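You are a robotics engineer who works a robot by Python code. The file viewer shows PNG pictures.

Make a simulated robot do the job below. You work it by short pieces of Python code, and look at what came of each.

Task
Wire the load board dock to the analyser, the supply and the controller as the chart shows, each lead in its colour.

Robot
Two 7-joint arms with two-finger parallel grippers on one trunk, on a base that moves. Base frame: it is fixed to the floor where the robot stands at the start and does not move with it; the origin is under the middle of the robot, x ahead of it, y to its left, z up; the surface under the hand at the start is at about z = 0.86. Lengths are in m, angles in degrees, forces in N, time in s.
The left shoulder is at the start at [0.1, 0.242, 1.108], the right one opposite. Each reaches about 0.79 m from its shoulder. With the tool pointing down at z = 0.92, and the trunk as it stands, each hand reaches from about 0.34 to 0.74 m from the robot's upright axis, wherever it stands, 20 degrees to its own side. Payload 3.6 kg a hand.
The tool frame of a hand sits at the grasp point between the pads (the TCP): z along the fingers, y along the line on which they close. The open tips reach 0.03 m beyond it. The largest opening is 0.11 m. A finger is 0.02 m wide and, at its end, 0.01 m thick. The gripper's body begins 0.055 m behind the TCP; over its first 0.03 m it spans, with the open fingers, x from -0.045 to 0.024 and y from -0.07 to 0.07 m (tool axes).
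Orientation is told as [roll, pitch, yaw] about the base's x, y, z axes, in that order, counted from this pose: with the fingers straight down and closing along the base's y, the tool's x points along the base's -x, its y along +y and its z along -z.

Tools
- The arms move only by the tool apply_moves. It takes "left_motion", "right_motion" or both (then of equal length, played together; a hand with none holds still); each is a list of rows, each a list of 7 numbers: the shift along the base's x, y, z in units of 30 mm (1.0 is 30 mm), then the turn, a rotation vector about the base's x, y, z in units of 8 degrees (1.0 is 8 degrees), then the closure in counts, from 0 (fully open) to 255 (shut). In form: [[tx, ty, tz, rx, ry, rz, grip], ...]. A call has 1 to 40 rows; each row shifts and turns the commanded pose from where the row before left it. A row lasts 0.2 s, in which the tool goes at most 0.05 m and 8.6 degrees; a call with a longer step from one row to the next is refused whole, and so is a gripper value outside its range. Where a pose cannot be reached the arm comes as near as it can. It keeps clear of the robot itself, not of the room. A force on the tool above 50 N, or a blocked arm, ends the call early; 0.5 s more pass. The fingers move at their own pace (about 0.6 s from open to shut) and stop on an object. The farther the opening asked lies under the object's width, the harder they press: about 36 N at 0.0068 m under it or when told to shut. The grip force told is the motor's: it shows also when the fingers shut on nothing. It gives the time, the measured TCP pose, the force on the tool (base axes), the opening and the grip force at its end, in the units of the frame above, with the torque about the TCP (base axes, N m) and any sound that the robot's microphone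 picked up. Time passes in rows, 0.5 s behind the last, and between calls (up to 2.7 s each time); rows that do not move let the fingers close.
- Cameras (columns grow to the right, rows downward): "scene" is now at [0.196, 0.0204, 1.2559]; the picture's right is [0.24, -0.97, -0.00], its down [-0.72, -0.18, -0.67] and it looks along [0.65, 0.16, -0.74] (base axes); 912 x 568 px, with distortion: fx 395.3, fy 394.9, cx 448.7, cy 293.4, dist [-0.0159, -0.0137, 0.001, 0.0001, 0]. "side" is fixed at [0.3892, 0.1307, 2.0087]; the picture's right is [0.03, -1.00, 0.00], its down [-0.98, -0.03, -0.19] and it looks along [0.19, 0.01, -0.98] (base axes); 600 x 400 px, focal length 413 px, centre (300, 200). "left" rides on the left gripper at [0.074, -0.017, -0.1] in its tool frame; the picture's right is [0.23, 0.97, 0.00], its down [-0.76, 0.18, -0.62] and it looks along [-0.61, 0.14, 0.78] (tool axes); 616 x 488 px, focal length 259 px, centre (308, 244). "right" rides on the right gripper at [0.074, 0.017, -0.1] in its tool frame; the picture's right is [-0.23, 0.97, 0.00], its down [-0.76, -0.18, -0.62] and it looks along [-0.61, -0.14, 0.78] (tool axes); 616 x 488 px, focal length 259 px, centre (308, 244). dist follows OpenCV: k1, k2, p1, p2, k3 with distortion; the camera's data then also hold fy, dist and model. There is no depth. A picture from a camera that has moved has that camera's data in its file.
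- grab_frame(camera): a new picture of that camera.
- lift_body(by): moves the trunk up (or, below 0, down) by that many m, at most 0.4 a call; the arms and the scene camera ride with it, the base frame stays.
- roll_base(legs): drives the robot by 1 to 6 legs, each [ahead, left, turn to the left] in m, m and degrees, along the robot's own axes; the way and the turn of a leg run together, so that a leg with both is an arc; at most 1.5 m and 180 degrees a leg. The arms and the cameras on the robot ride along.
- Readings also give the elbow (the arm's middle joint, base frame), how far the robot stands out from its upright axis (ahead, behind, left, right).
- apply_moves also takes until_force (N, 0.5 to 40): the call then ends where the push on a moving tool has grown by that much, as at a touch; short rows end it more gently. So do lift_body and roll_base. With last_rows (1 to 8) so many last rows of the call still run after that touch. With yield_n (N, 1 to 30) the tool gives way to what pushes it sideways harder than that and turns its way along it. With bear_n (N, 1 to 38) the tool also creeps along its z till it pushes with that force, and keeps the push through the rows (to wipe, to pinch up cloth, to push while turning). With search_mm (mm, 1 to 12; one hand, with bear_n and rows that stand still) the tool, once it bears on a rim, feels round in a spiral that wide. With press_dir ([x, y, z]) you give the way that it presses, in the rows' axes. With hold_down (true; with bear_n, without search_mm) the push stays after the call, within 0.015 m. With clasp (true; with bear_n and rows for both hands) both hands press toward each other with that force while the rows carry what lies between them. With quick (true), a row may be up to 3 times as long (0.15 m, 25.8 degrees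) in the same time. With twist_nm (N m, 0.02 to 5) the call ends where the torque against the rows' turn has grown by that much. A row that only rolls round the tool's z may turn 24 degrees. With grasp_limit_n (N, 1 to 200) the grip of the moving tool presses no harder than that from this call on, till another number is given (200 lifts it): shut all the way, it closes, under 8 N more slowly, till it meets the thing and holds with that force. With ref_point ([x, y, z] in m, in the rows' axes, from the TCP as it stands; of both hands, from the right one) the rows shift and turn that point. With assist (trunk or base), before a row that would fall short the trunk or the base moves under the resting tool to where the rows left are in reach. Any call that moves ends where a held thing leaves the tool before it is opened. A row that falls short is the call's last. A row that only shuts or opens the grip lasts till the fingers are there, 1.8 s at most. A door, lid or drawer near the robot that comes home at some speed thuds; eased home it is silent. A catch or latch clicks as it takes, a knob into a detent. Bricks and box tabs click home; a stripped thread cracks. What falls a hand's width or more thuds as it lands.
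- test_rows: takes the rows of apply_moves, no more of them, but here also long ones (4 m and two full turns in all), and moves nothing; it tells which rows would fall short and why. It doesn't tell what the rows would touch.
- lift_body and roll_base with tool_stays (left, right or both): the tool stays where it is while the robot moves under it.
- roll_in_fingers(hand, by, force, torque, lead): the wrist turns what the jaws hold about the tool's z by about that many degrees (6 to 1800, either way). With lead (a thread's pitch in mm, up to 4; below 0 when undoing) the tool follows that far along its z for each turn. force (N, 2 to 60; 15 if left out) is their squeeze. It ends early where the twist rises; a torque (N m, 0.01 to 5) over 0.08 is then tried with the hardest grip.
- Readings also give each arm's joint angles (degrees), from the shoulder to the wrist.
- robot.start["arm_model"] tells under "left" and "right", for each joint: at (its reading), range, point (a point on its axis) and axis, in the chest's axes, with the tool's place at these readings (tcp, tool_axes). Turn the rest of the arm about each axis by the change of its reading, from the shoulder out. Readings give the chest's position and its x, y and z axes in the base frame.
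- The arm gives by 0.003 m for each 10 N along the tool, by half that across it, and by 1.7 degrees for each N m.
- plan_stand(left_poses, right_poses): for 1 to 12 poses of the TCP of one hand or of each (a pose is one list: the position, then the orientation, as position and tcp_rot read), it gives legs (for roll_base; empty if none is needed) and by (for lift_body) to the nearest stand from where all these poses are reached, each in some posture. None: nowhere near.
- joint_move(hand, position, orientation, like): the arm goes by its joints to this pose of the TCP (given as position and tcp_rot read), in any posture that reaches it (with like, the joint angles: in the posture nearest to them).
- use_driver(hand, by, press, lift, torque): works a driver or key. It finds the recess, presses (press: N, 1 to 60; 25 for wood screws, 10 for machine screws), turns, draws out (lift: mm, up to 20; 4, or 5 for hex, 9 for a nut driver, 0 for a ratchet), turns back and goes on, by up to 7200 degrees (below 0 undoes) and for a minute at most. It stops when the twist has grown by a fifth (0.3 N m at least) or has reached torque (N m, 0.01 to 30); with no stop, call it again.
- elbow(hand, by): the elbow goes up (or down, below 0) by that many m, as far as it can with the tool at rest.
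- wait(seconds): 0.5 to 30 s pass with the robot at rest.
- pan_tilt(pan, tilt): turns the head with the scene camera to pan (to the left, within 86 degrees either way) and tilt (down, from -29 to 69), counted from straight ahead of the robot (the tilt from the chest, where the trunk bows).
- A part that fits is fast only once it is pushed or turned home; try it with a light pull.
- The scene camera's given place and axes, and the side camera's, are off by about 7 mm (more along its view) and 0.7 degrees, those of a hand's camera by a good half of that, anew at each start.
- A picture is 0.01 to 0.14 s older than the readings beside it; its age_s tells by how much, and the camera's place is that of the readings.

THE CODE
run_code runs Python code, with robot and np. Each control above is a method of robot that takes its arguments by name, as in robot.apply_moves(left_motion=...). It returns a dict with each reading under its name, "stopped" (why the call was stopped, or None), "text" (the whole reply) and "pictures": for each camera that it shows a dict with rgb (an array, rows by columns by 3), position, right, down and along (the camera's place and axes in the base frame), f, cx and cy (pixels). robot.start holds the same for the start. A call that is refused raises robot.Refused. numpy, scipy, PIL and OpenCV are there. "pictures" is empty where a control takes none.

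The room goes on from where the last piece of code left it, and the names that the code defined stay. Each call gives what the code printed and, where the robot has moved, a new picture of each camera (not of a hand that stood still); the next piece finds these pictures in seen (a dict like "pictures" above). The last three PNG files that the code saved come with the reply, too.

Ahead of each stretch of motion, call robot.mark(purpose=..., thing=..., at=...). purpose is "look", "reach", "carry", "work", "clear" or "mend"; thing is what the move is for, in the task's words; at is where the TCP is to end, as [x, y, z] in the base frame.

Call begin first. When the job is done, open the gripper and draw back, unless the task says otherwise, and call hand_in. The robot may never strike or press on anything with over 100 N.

Request:
begin()

```text
The code runs in /workdir/runs/start0.
clock: 0.0
left_position: [0.3023, 0.1744, 1.2701]
left_tcp_rot: [-0.1, 0.1, 0.1]
left_force: [-0.6, -0.1, -1.1]
left_wrist_torque: [0.01, -0.01, -0.01]
left_finger_gap: 0.1099
left_grip_force: 0.1
left_joint angles: [156.9, 40.0, -82.1, 105.0, -97.9, 152.4, -162.4]
left_elbow: [0.2503, 0.4194, 1.3189]
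right_position: [0.339, -0.0821, 1.236]
right_tcp_rot: [0.0, 0.1, 0.0]
right_force: [0.3, -0.1, 0.3]
right_wrist_torque: [0.02, -0.01, -0.02]
right_finger_gap: 0.1097
right_grip_force: 0.1
right_joint angles: [148.2, 25.4, -80.1, 100.6, -93.7, 136.8, -144.9]
right_elbow: [0.303, -0.3503, 1.3189]
trunk travel left (down, up): [-0.225, 0.538]
robot x, y, heading: [-0.0008, 0.0001, 0.2]
stands out: [0.396, 0.279, 0.487, 0.413]
chest position: [0.0805, 0.0016, 1.1116]
chest axes: [[0.9747, 0.0, -0.2233], [0.0, 1.0, 0.0], [0.2233, 0.0, 0.9747]]
head pan, tilt: [13.9, 47.8]
at 0 s; pictures: scene, right, left, side
```

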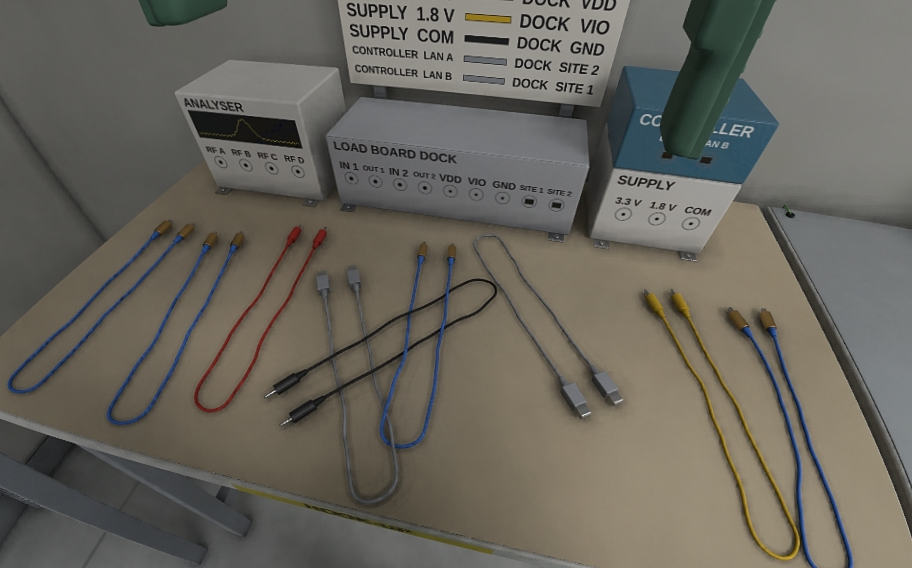

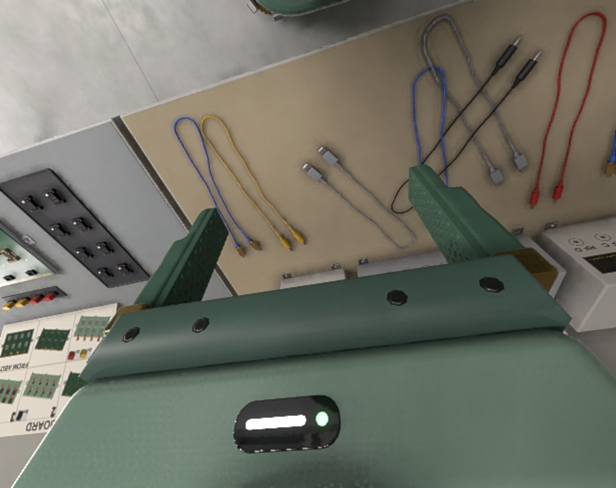

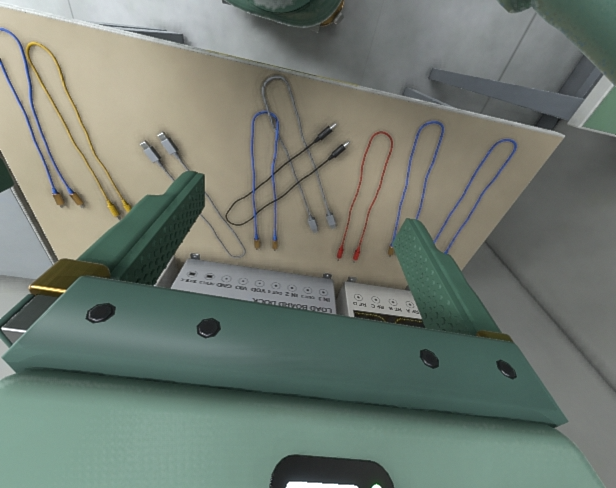

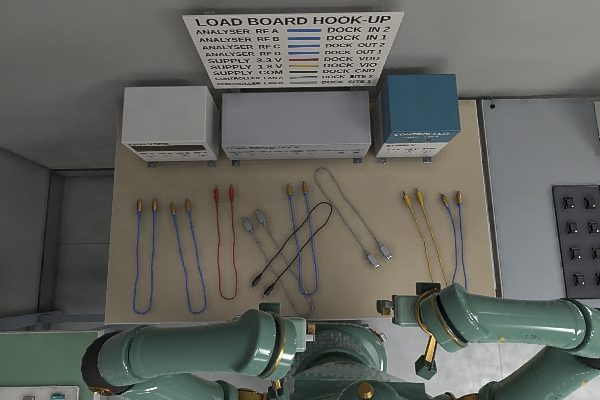

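```python
from PIL import Image
import cv2
print(robot.start.keys())
for k,v in robot.start['pictures'].items():
    print(k, {a:(b if a!='rgb' else b.shape) for a,b in v.items()})
print(robot.start['arm_model'])
def crop(img,box,s,name):
    x0,y0,x1,y1=box
    im=cv2.resize(np.ascontiguousarray(img[y0:y1,x0:x1]),None,fx=s,fy=s,interpolation=cv2.INTER_CUBIC)
    Image.fromarray(im).save(name)
P=robot.start['pictures']
crop(P['side']['rgb'],(170,0,420,110),5,'a.png')
crop(P['scene']['rgb'],(160,50,620,260),3,'b.png')
crop(P['scene']['rgb'],(560,50,820,340),3,'c.png')
```

```text
dict_keys(['stopped', 'text', 'clock', 'left_position', 'left_tcp_rot', 'left_force', 'left_wrist_torque', 'left_finger_gap', 'left_grip_force', 'left_joint angles', 'left_elbow', 'right_position', 'right_tcp_rot', 'right_force', 'right_wrist_torque', 'right_finger_gap', 'right_grip_force', 'right_joint angles', 'right_elbow', 'trunk travel left (down, up)', 'robot x, y, heading', 'stands out', 'chest position', 'chest axes', 'head pan, tilt', 'pictures', 'arm_model'])
scene {'position': array([0.196 , 0.0204, 1.2559]), 'right': array([ 2.407e-01, -9.706e-01, -1.000e-04]), 'down': array([-0.7192, -0.1783, -0.6715]), 'along': array([ 0.6518,  0.1617, -0.741 ]), 'f': 395.3, 'cx': 448.7, 'cy': 293.4, 'fy': 394.9, 'dist': array([-0.0159, -0.0137,  0.001 ,  0.0001,  0.    ]), 'model': 'radial', 'age_s': 0.076, 'rgb': (568, 912, 3)}
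right {'position': array([ 0.2631, -0.0657,  1.3358]), 'right': array([2.269e-01, 9.739e-01, 7.000e-04]), 'down': array([ 0.7627, -0.1782,  0.6217]), 'along': array([ 0.6057, -0.1405, -0.7833]), 'f': 258.7, 'cx': 308.0, 'cy': 244.0, 'age_s': 0.089, 'rgb': (488, 616, 3)}
left {'position': array([0.229 , 0.1564, 1.3702]), 'right': array([-0.2296,  0.9733, -0.0028]), 'down': array([0.7624, 0.1816, 0.6212]), 'along': array([ 0.6051,  0.1404, -0.7836]), 'f': 258.7, 'cx': 308.0, 'cy': 244.0, 'age_s': 0.102, 'rgb': (488, 616, 3)}
side {'position': array([0.3892, 0.1307, 2.0087]), 'right': array([ 0.0289, -0.9996,  0.    ]), 'down': array([-0.982 , -0.0284, -0.1866]), 'along': array([ 0.1865,  0.0054, -0.9824]), 'f': 412.7, 'cx': 300.0, 'cy': 200.0, 'age_s': 0.101, 'rgb': (400, 600, 3)}
{'left': {'at': [156.91, 40.03, -82.09, 105.0, -97.9, 152.41, -162.39], 'range': [[-66.0, 170.0], [-23.0, 147.0], [-147.0, 147.0], [2.0, 144.0], [-164.0, 164.0], [-164.0, 164.0], [-172.0, 172.0]], 'point': [[0.0194, 0.1736, 0.0002], [0.0194, 0.2417, 0.0002], [0.0475, 0.3019, 0.0661], [0.1166, 0.4202, 0.2387], [0.1297, 0.3497, 0.3035], [0.1378, 0.1736, 0.3888], [0.15, 0.1736, 0.3352]], 'axis': [[0.0, -1.0, 0.0], [-0.9201, 0.0, 0.3918], [-0.3, -0.6431, -0.7046], [0.946, -0.1053, -0.3066], [-0.0411, 0.8991, -0.4358], [0.1426, 0.8267, 0.5443], [-0.2225, 0.0015, 0.9749]], 'slides': [False, False, False, False, False, False, False], 'tcp': [0.1801, 0.1734, 0.2036], 'tool_axes': [[-0.9749, -0.0022, -0.2225], [-0.0018, 1.0, -0.0019], [0.2225, -0.0015, -0.9749]]}, 'right': {'at': [148.16, 25.38, -80.05, 100.58, -93.69, 136.77, -144.91], 'range': [[-66.0, 170.0], [-23.0, 147.0], [-147.0, 147.0], [2.0, 144.0], [-164.0, 164.0], [-164.0, 164.0], [-172.0, 172.0]], 'point': [[0.0194, -0.1737, 0.0002], [0.0194,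 -0.2418, 0.0002], [0.064, -0.2819, 0.072], [0.1702, -0.3496, 0.2528], [0.183, -0.2692, 0.305], [0.1805, -0.0825, 0.364], [0.1927, -0.0825, 0.3104]], 'axis': [[0.0, -1.0, 0.0], [0.8498, 0.0, -0.5271], [0.4762, -0.4287, 0.7678], [-0.8761, -0.1561, 0.4562], [-0.013, 0.9535, 0.3013], [-0.3742, 0.7085, -0.5983], [0.2227, 0.0004, -0.9749]], 'slides': [False, False, False, False, False, False, False], 'tcp': [0.2228, -0.0824, 0.1788], 'tool_axes': [[-0.9749, -0.0004, -0.2227], [-0.0005, 1.0, 0.0003], [0.2227, 0.0004, -0.9749]]}}
at 0 s; pictures: a.png, b.png, c.png
```

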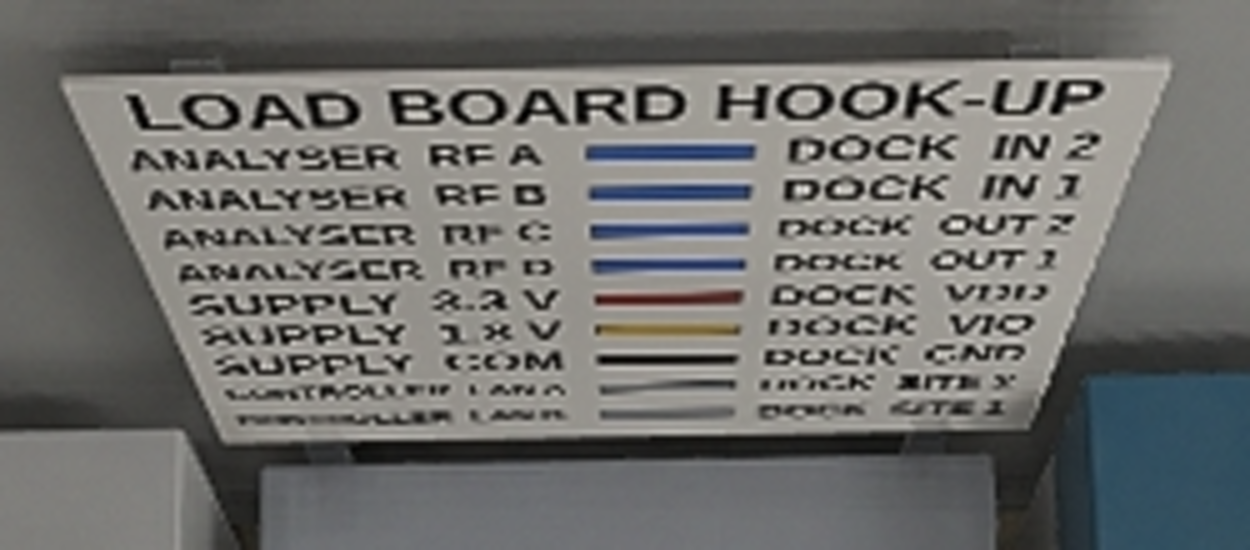

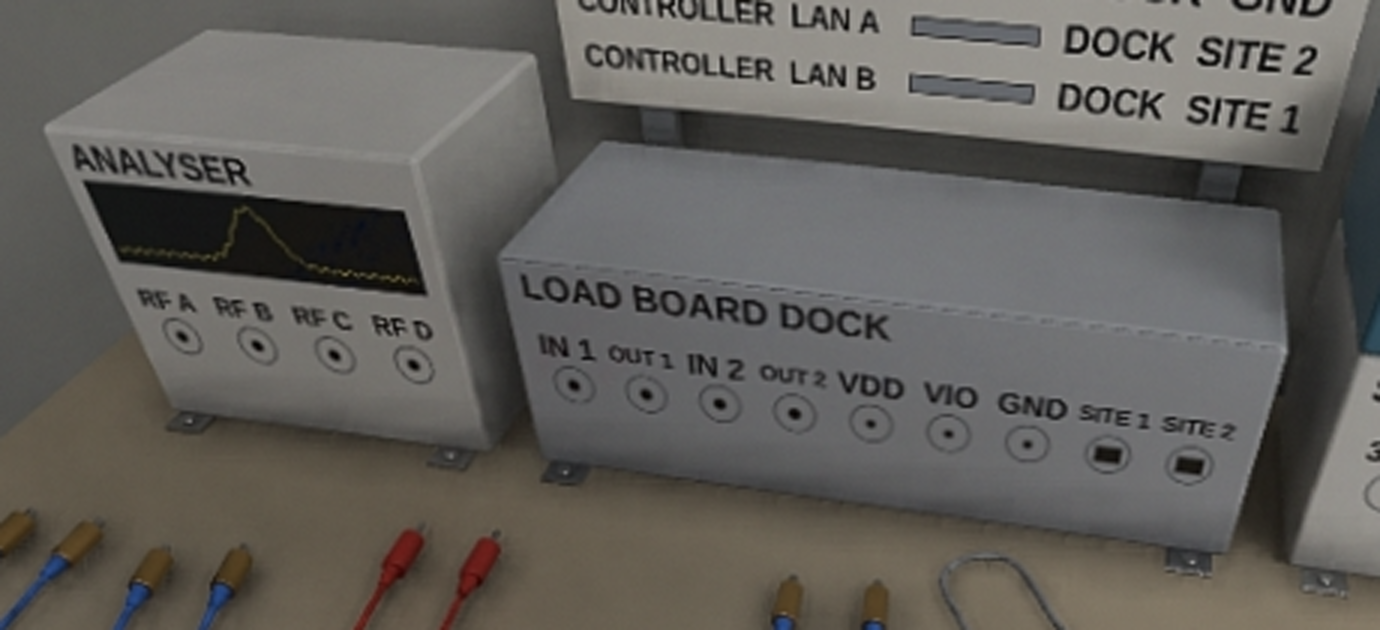

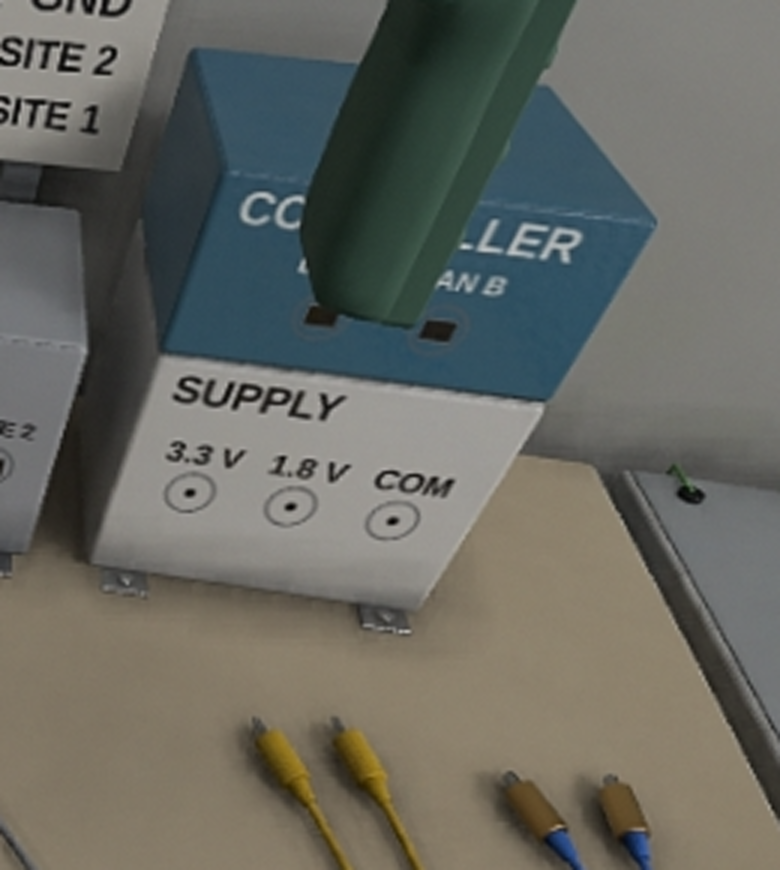

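```python
from scipy.spatial.transform import Rotation as Rot
np.set_printoptions(precision=4,suppress=True,linewidth=150)
def camR(c):
    R=np.array([c['right'],c['down'],c['along']],float)
    U,_,Vt=np.linalg.svd(R); return U@Vt
def Kof(c): return np.array([[c['f'],0,c['cx']],[0,c.get('fy',c['f']),c['cy']],[0,0,1.]])
def ray(c,uv):
    d=c.get('dist',np.zeros(5))
    n=cv2.undistortPoints(np.array([[uv]],float),Kof(c),np.array(d,float))[0,0]
    v=camR(c).T@np.array([n[0],n[1],1.]); return np.array(c['position'],float),v/np.linalg.norm(v)
def proj(c,X):
    X=np.atleast_2d(np.array(X,float))
    Y=(X-c['position'])@camR(c).T
    p,_=cv2.projectPoints(Y,np.zeros(3),np.zeros(3),Kof(c),np.array(c.get('dist',np.zeros(5)),float))
    return p[:,0].squeeze()
def onplane(c,uv,ax,val):
    o,v=ray(c,uv); return o+v*(val-o[ax])/v[ax]
def tri(obs):
    A=np.zeros((3,3));b=np.zeros(3)
    for c,uv in obs:
        o,v=ray(c,uv);M=np.eye(3)-np.outer(v,v);A+=M;b+=M@o
    X=np.linalg.solve(A,b)
    return X,[np.round(proj(c,X)-uv,1) for c,uv in obs]
def zoom(c,box,s,name,pts=None,grid=20,gain=1.0):
    img=c['rgb'] if isinstance(c,dict) else c
    x0,y0,x1,y1=[int(v) for v in box]
    x0=max(x0,0);y0=max(y0,0);x1=min(x1,img.shape[1]);y1=min(y1,img.shape[0])
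    im=cv2.resize(np.ascontiguousarray(img[y0:y1,x0:x1]),None,fx=s,fy=s,interpolation=cv2.INTER_CUBIC)
    if gain!=1: im=np.clip(im.astype(float)*gain,0,255).astype(np.uint8)
    f=lambda u,v:(int(round((u-x0+.5)*s-.5)),int(round((v-y0+.5)*s-.5)))
    if grid:
        for u in range((x0//grid+1)*grid,x1,grid):
            a=f(u,0)[0];cv2.line(im,(a,0),(a,8),(255,255,0),1);cv2.putText(im,str(u),(a-12,20),0,0.4,(255,255,0),1)
        for v in range((y0//grid+1)*grid,y1,grid):
            a=f(0,v)[1];cv2.line(im,(0,a),(8,a),(255,255,0),1);cv2.putText(im,str(v),(10,a+4),0,0.4,(255,255,0),1)
    if pts is not None:
        for p in np.atleast_2d(pts):
            cv2.drawMarker(im,f(*p),(0,255,0),cv2.MARKER_CROSS,9,1)
    Image.fromarray(im).save(name)
zoom(P['scene'],(250,220,480,450),5,'a.png',gain=1.4)
zoom(P['scene'],(530,270,800,440),5,'b.png',gain=1.4)
zoom(P['side'],(100,80,500,330),3.5,'c.png',gain=1.3)
```

```text
at 0 s; pictures: a.png, b.png, c.png
```

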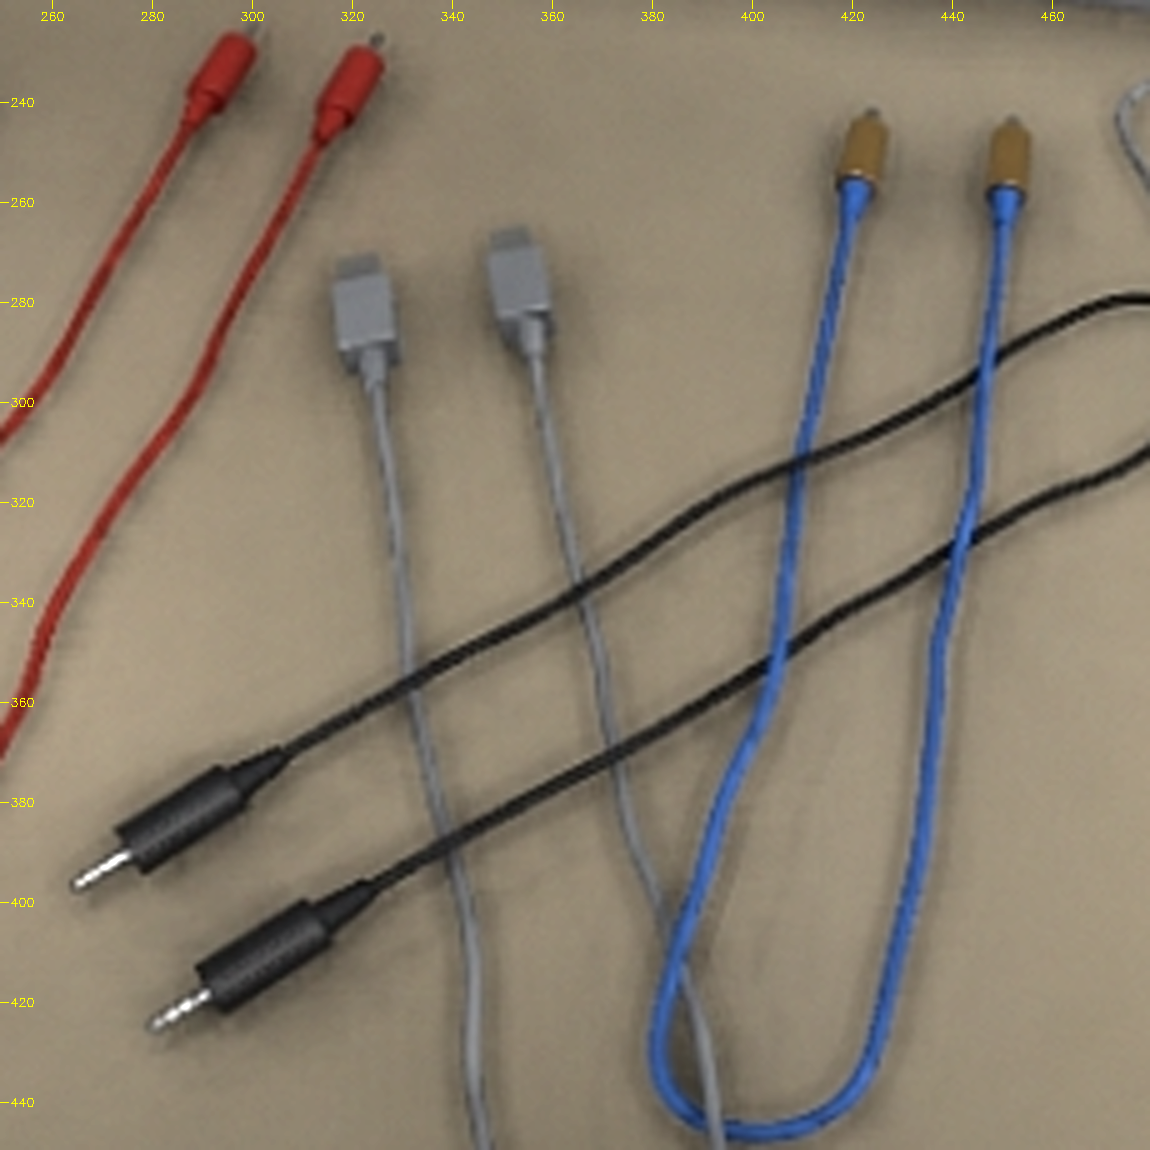

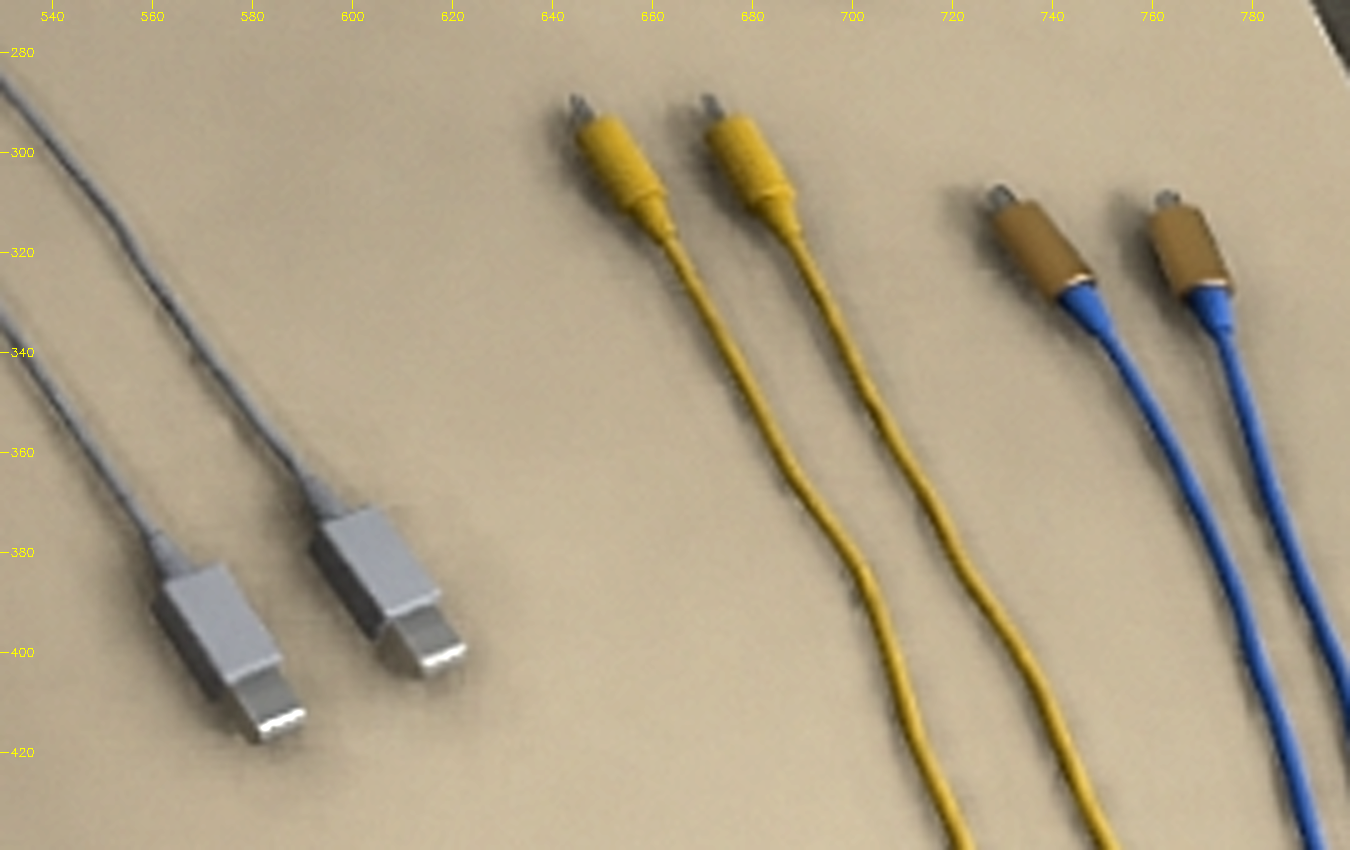

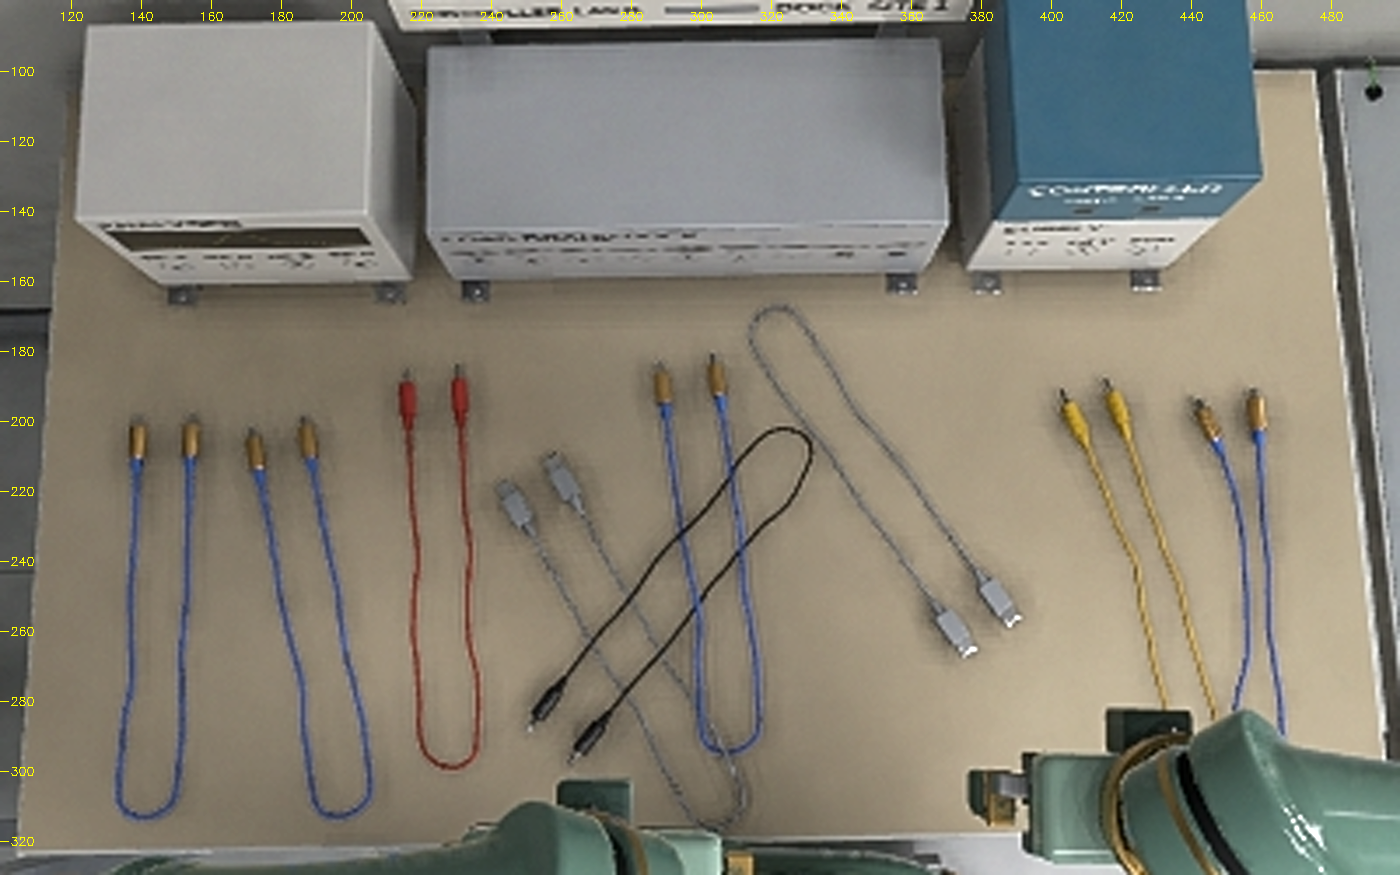

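```python
zoom(P['scene'],(350,270,510,470),6,'a.png',gain=1.5)
zoom(P['left'],(130,60,420,320),4.5,'b.png',gain=1.2)
zoom(P['right'],(380,0,616,260),4.5,'c.png',gain=1.3)
```

```text
at 0 s; pictures: a.png, b.png, c.png
```

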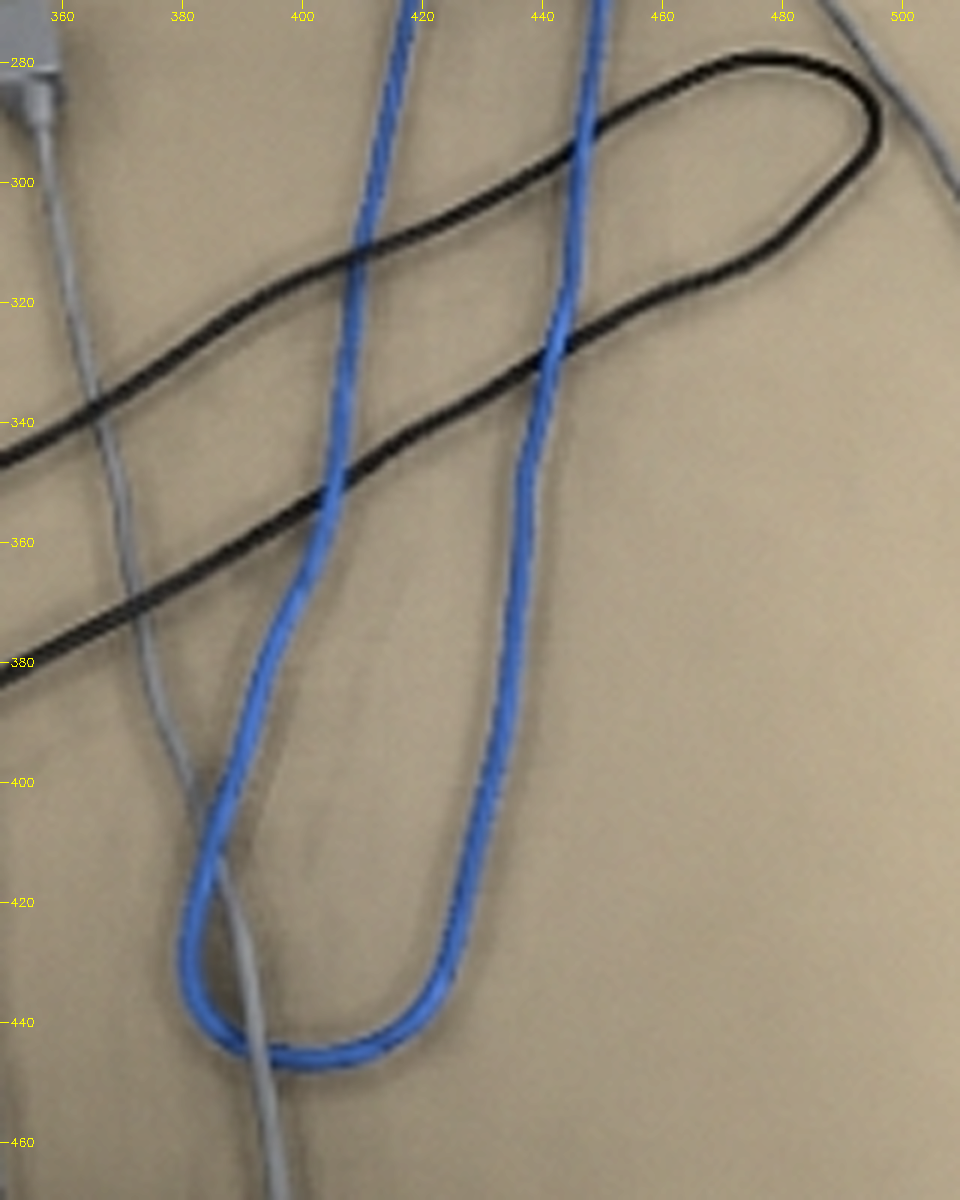

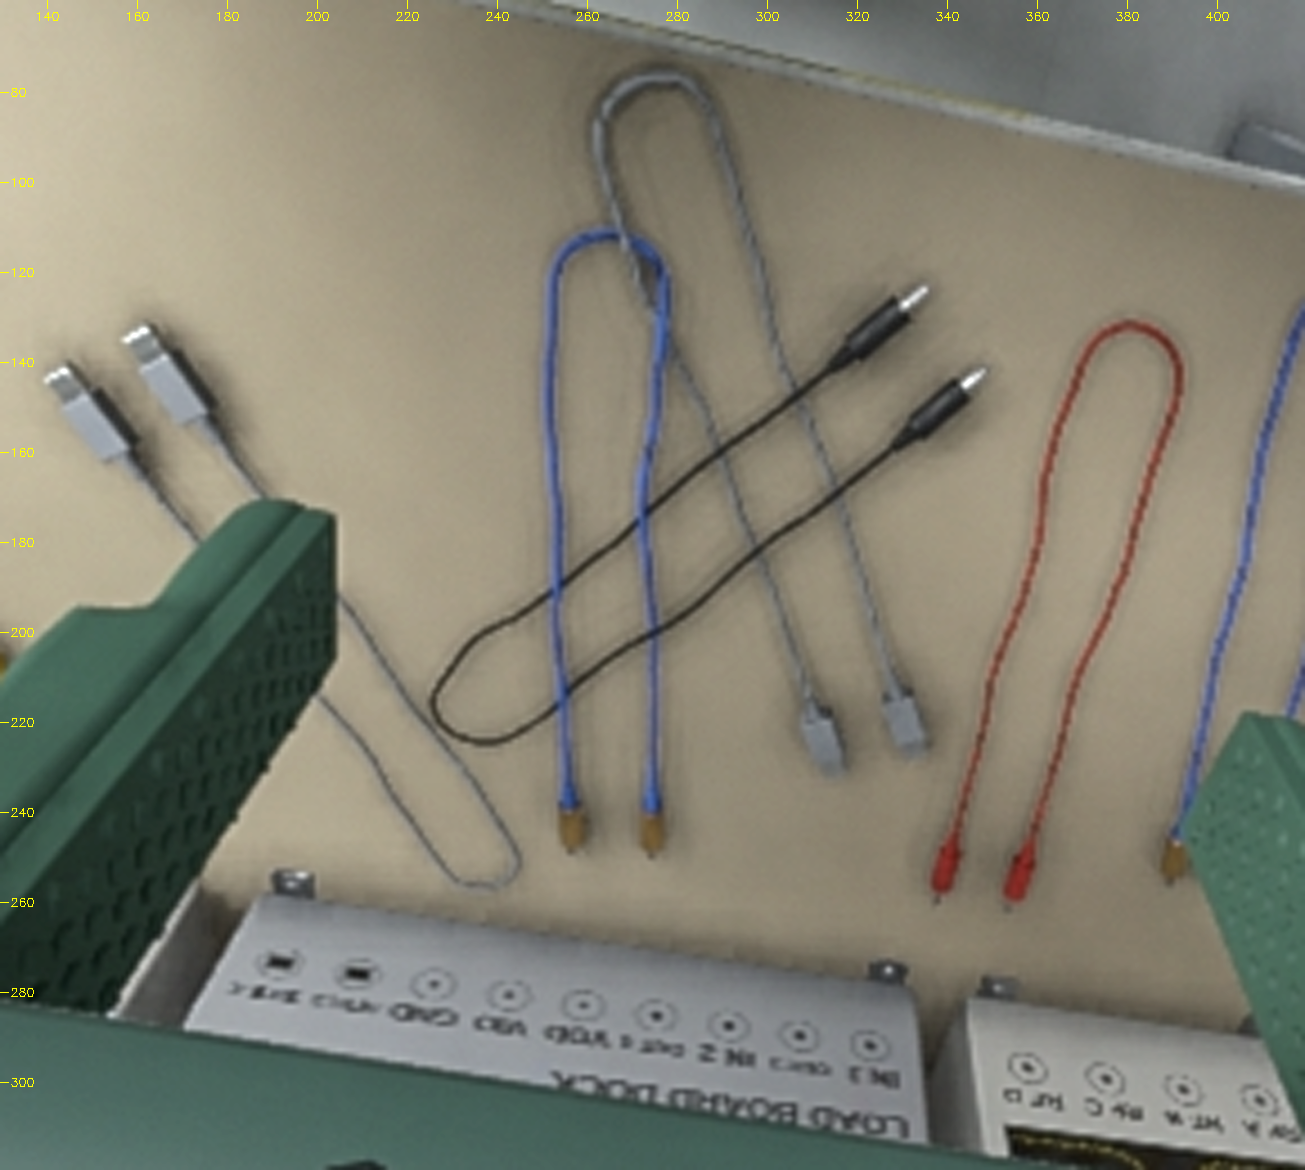

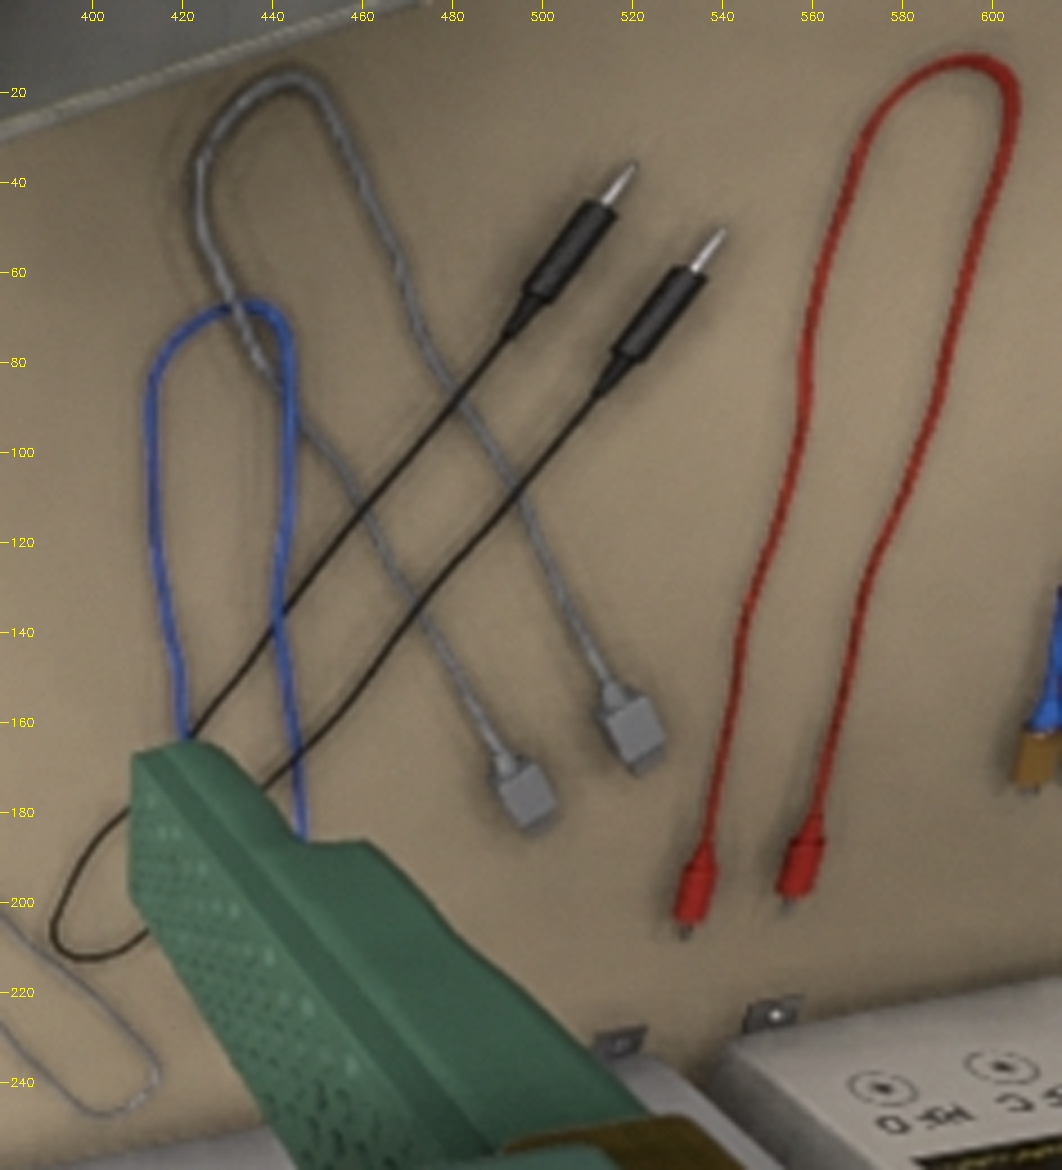

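```python
def z2p(x0,y0,s,u,v): return np.array([x0+(u+.5)/s-.5,y0+(v+.5)/s-.5])
def dark(c,uv,r=3,it=3):
    g=c['rgb'].astype(float).mean(2); uv=np.array(uv,float)
    for _ in range(it):
        u,v=np.round(uv).astype(int)
        w=g[v-r:v+r+1,u-r:u+r+1]
        yy,xx=np.mgrid[v-r:v+r+1,u-r:u+r+1]
        bg=np.percentile(w,70); d=np.clip(bg-w-0.25*(bg-w.min()),0,None)
        uv=np.array([(d*xx).sum(),(d*yy).sum()])/d.sum()
    return uv
S={}
for n,p in dict(RFA=(181,336),RFB=(257,345),RFC=(334,355),RFD=(413,365),IN1=(573,385),OUT1=(646,394),IN2=(720,404),OUT2=(795,413),VDD=(870,424),VIO=(948,434),GND=(1027,444),SITE1=(1108,455),SITE2=(1189,466)).items():
    S[n]=dark(P['scene'],z2p(160,50,3,*p),r=6 if 'SITE' in n else 3)
for n,p in dict(V33=(189,493),V18=(290,507),COM=(392,521),LANB=(438,331)).items():
    S[n]=dark(P['scene'],z2p(560,50,3,*p),r=7 if 'LAN' in n else 3)
L={}
for n,p in dict(SITE2=(282,962),SITE1=(358,973),GND=(433,984),VIO=(510,995),VDD=(583,1005),OUT2=(656,1015),IN2=(729,1025),OUT1=(800,1035),IN1=(870,1045),RFD=(1027,1067),RFC=(1106,1078),RFB=(1183,1089),RFA=(1260,1100)).items():
    L[n]=dark(P['left'],z2p(130,60,4.5,*p),r=4 if 'SITE' in n else 2)
Rr={n:dark(P['right'],z2p(380,0,4.5,*p),r=2) for n,p in dict(RFD=(884,1088),RFC=(1003,1067)).items()}
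for n in L:
    o=[(P['scene'],S[n]),(P['left'],L[n])]
    if n in Rr:o.append((P['right'],Rr[n]))
    print(n,*tri(o))
# plugs (body centres)
sc=lambda u,v:z2p(250,220,5,u,v); sc2=lambda u,v:z2p(530,270,5,u,v); sd=lambda u,v:z2p(100,80,3.5,u,v); lf=lambda u,v:z2p(130,60,4.5,u,v); rt=lambda u,v:z2p(380,0,4.5,u,v)
F={'red1':dict(scene=sc(222,70),side=sd(407,398),left=lf(1019,877),right=rt(801,865)),
'red2':dict(scene=sc(351,84),side=sd(460,394),left=lf(946,868),right=rt(695,895)),
'blk1':dict(scene=sc(181,819),side=sd(547,703),left=lf(938,407),right=rt(659,315)),
'blk2':dict(scene=sc(263,955),side=sd(589,737),left=lf(876,326),right=rt(570,252)),
'b3a':dict(scene=sc(863,153),side=sd(662,386),left=lf(652,830)),
'b3b':dict(scene=sc(1009,160),side=sd(716,378),left=lf(572,827)),
'g2a':dict(scene=sc2(215,630),side=sd(953,627),left=lf(175,386)),
'g2b':dict(scene=sc2(375,568),side=sd(997,598),left=lf(97,423)),
'y1':dict(scene=sc2(620,162),side=sd(1074,417)),
'y2':dict(scene=sc2(750,160),side=sd(1116,405)),
'b4a':dict(scene=sc2(1042,250),side=sd(1207,421)),
'b4b':dict(scene=sc2(1190,250),side=sd(1256,412))}
for n,d in F.items():
    print(n,*tri([(P[k],v) for k,v in d.items()]))
zoom(P['right'],(150,90,400,300),5,'a.png',gain=1.3)
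zoom(P['scene'],(130,130,380,270),5,'b.png',gain=1.3)
zoom(P['scene'],(480,130,780,280),4.5,'c.png',gain=1.3)
```

```text
SITE2 [ 0.7593 -0.0242  0.8861] [array([ 3.9, -4. ]), array([ 2.7, -2.3])]
SITE1 [0.7573 0.0196 0.887 ] [array([ 3.7, -4. ]), array([ 2.5, -2.3])]
GND [0.7535 0.0633 0.8891] [array([ 3.5, -3.9]), array([ 2.4, -2.3])]
VIO [0.7506 0.1065 0.8907] [array([ 3.5, -3.9]), array([ 2.3, -2.4])]
VDD [0.7492 0.1501 0.891 ] [array([ 3.3, -3.8]), array([ 2.1, -2.3])]
OUT2 [0.7471 0.1933 0.8921] [array([ 3.2, -3.8]), array([ 2.1, -2.3])]
IN2 [0.7445 0.2364 0.893 ] [array([ 3. , -3.6]), array([ 1.9, -2.2])]
OUT1 [0.7424 0.2793 0.8938] [array([ 2.9, -3.5]), array([ 1.9, -2.2])]
IN1 [0.7406 0.3224 0.8945] [array([ 2.8, -3.4]), array([ 1.8, -2.1])]
RFD [0.7282 0.4168 0.9001] [array([ 1.8, -2.7]), array([ 1.4, -2.9]), array([0.3, 1.6])]
RFC [0.728  0.4679 0.8994] [array([ 1.7, -2.5]), array([ 1.3, -3. ]), array([0.5, 1.8])]
RFB [0.7355 0.524  0.8949] [array([ 2.6, -2.8]), array([ 1.5, -1.9])]
RFA [0.7355 0.577  0.8939] [array([ 2.4, -2.5]), array([ 1.4, -1.7])]
red1 [0.6209 0.378  0.8558] [array([ 2. , -2.9]), array([-0.2, -0.2]), array([ 0.9, -3. ]), array([0.6, 1.1])]
red2 [0.6257 0.3353 0.855 ] [array([ 2. , -3.1]), array([-0.3, -0.2]), array([ 0.9, -2.7]), array([0.4, 0.5])]
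blk1 [0.3774 0.2535 0.8545] [array([ 4.3, -5.3]), array([-0.8,  0.9]), array([ 1.5, -2.7]), array([-1.2,  1.1])]
blk2 [0.3516 0.2189 0.8549] [array([ 4.6, -5.7]), array([-0.6,  1.2]), array([ 1.9, -2.5]), array([-1.5,  1.3])]
b3a [0.6382 0.169  0.8526] [array([ 2.1, -4.4]), array([ 0.4, -0.4]), array([ 1.8, -2.9])]
b3b [0.6464 0.1248 0.8523] [array([ 1.9, -4.5]), array([ 0.4, -0.4]), array([ 1.8, -3. ])]
g2a [ 0.4479 -0.07    0.8447] [array([ 4.9, -5.8]), array([0.4, 0.4]), array([ 3.7, -2.7])]
g2b [ 0.4722 -0.1052  0.8459] [array([ 4.3, -5.6]), array([0.5, 0.2]), array([ 3.5, -2.8])]
y1 [ 0.6252 -0.1739  0.8302] [array([-1.2, -0.2]), array([0.6, 0.1])]
y2 [ 0.6362 -0.2103  0.8293] [array([-2. , -0.4]), array([0.9, 0.2])]
b4a [ 0.6249 -0.2877  0.8258] [array([-2.9, -0.9]), array([1.2, 0.5])]
b4b [ 0.6331 -0.3279  0.8279] [array([-3. , -0.9]), array([1.2, 0.5])]
at 0 s; pictures: a.png, b.png, c.png
```

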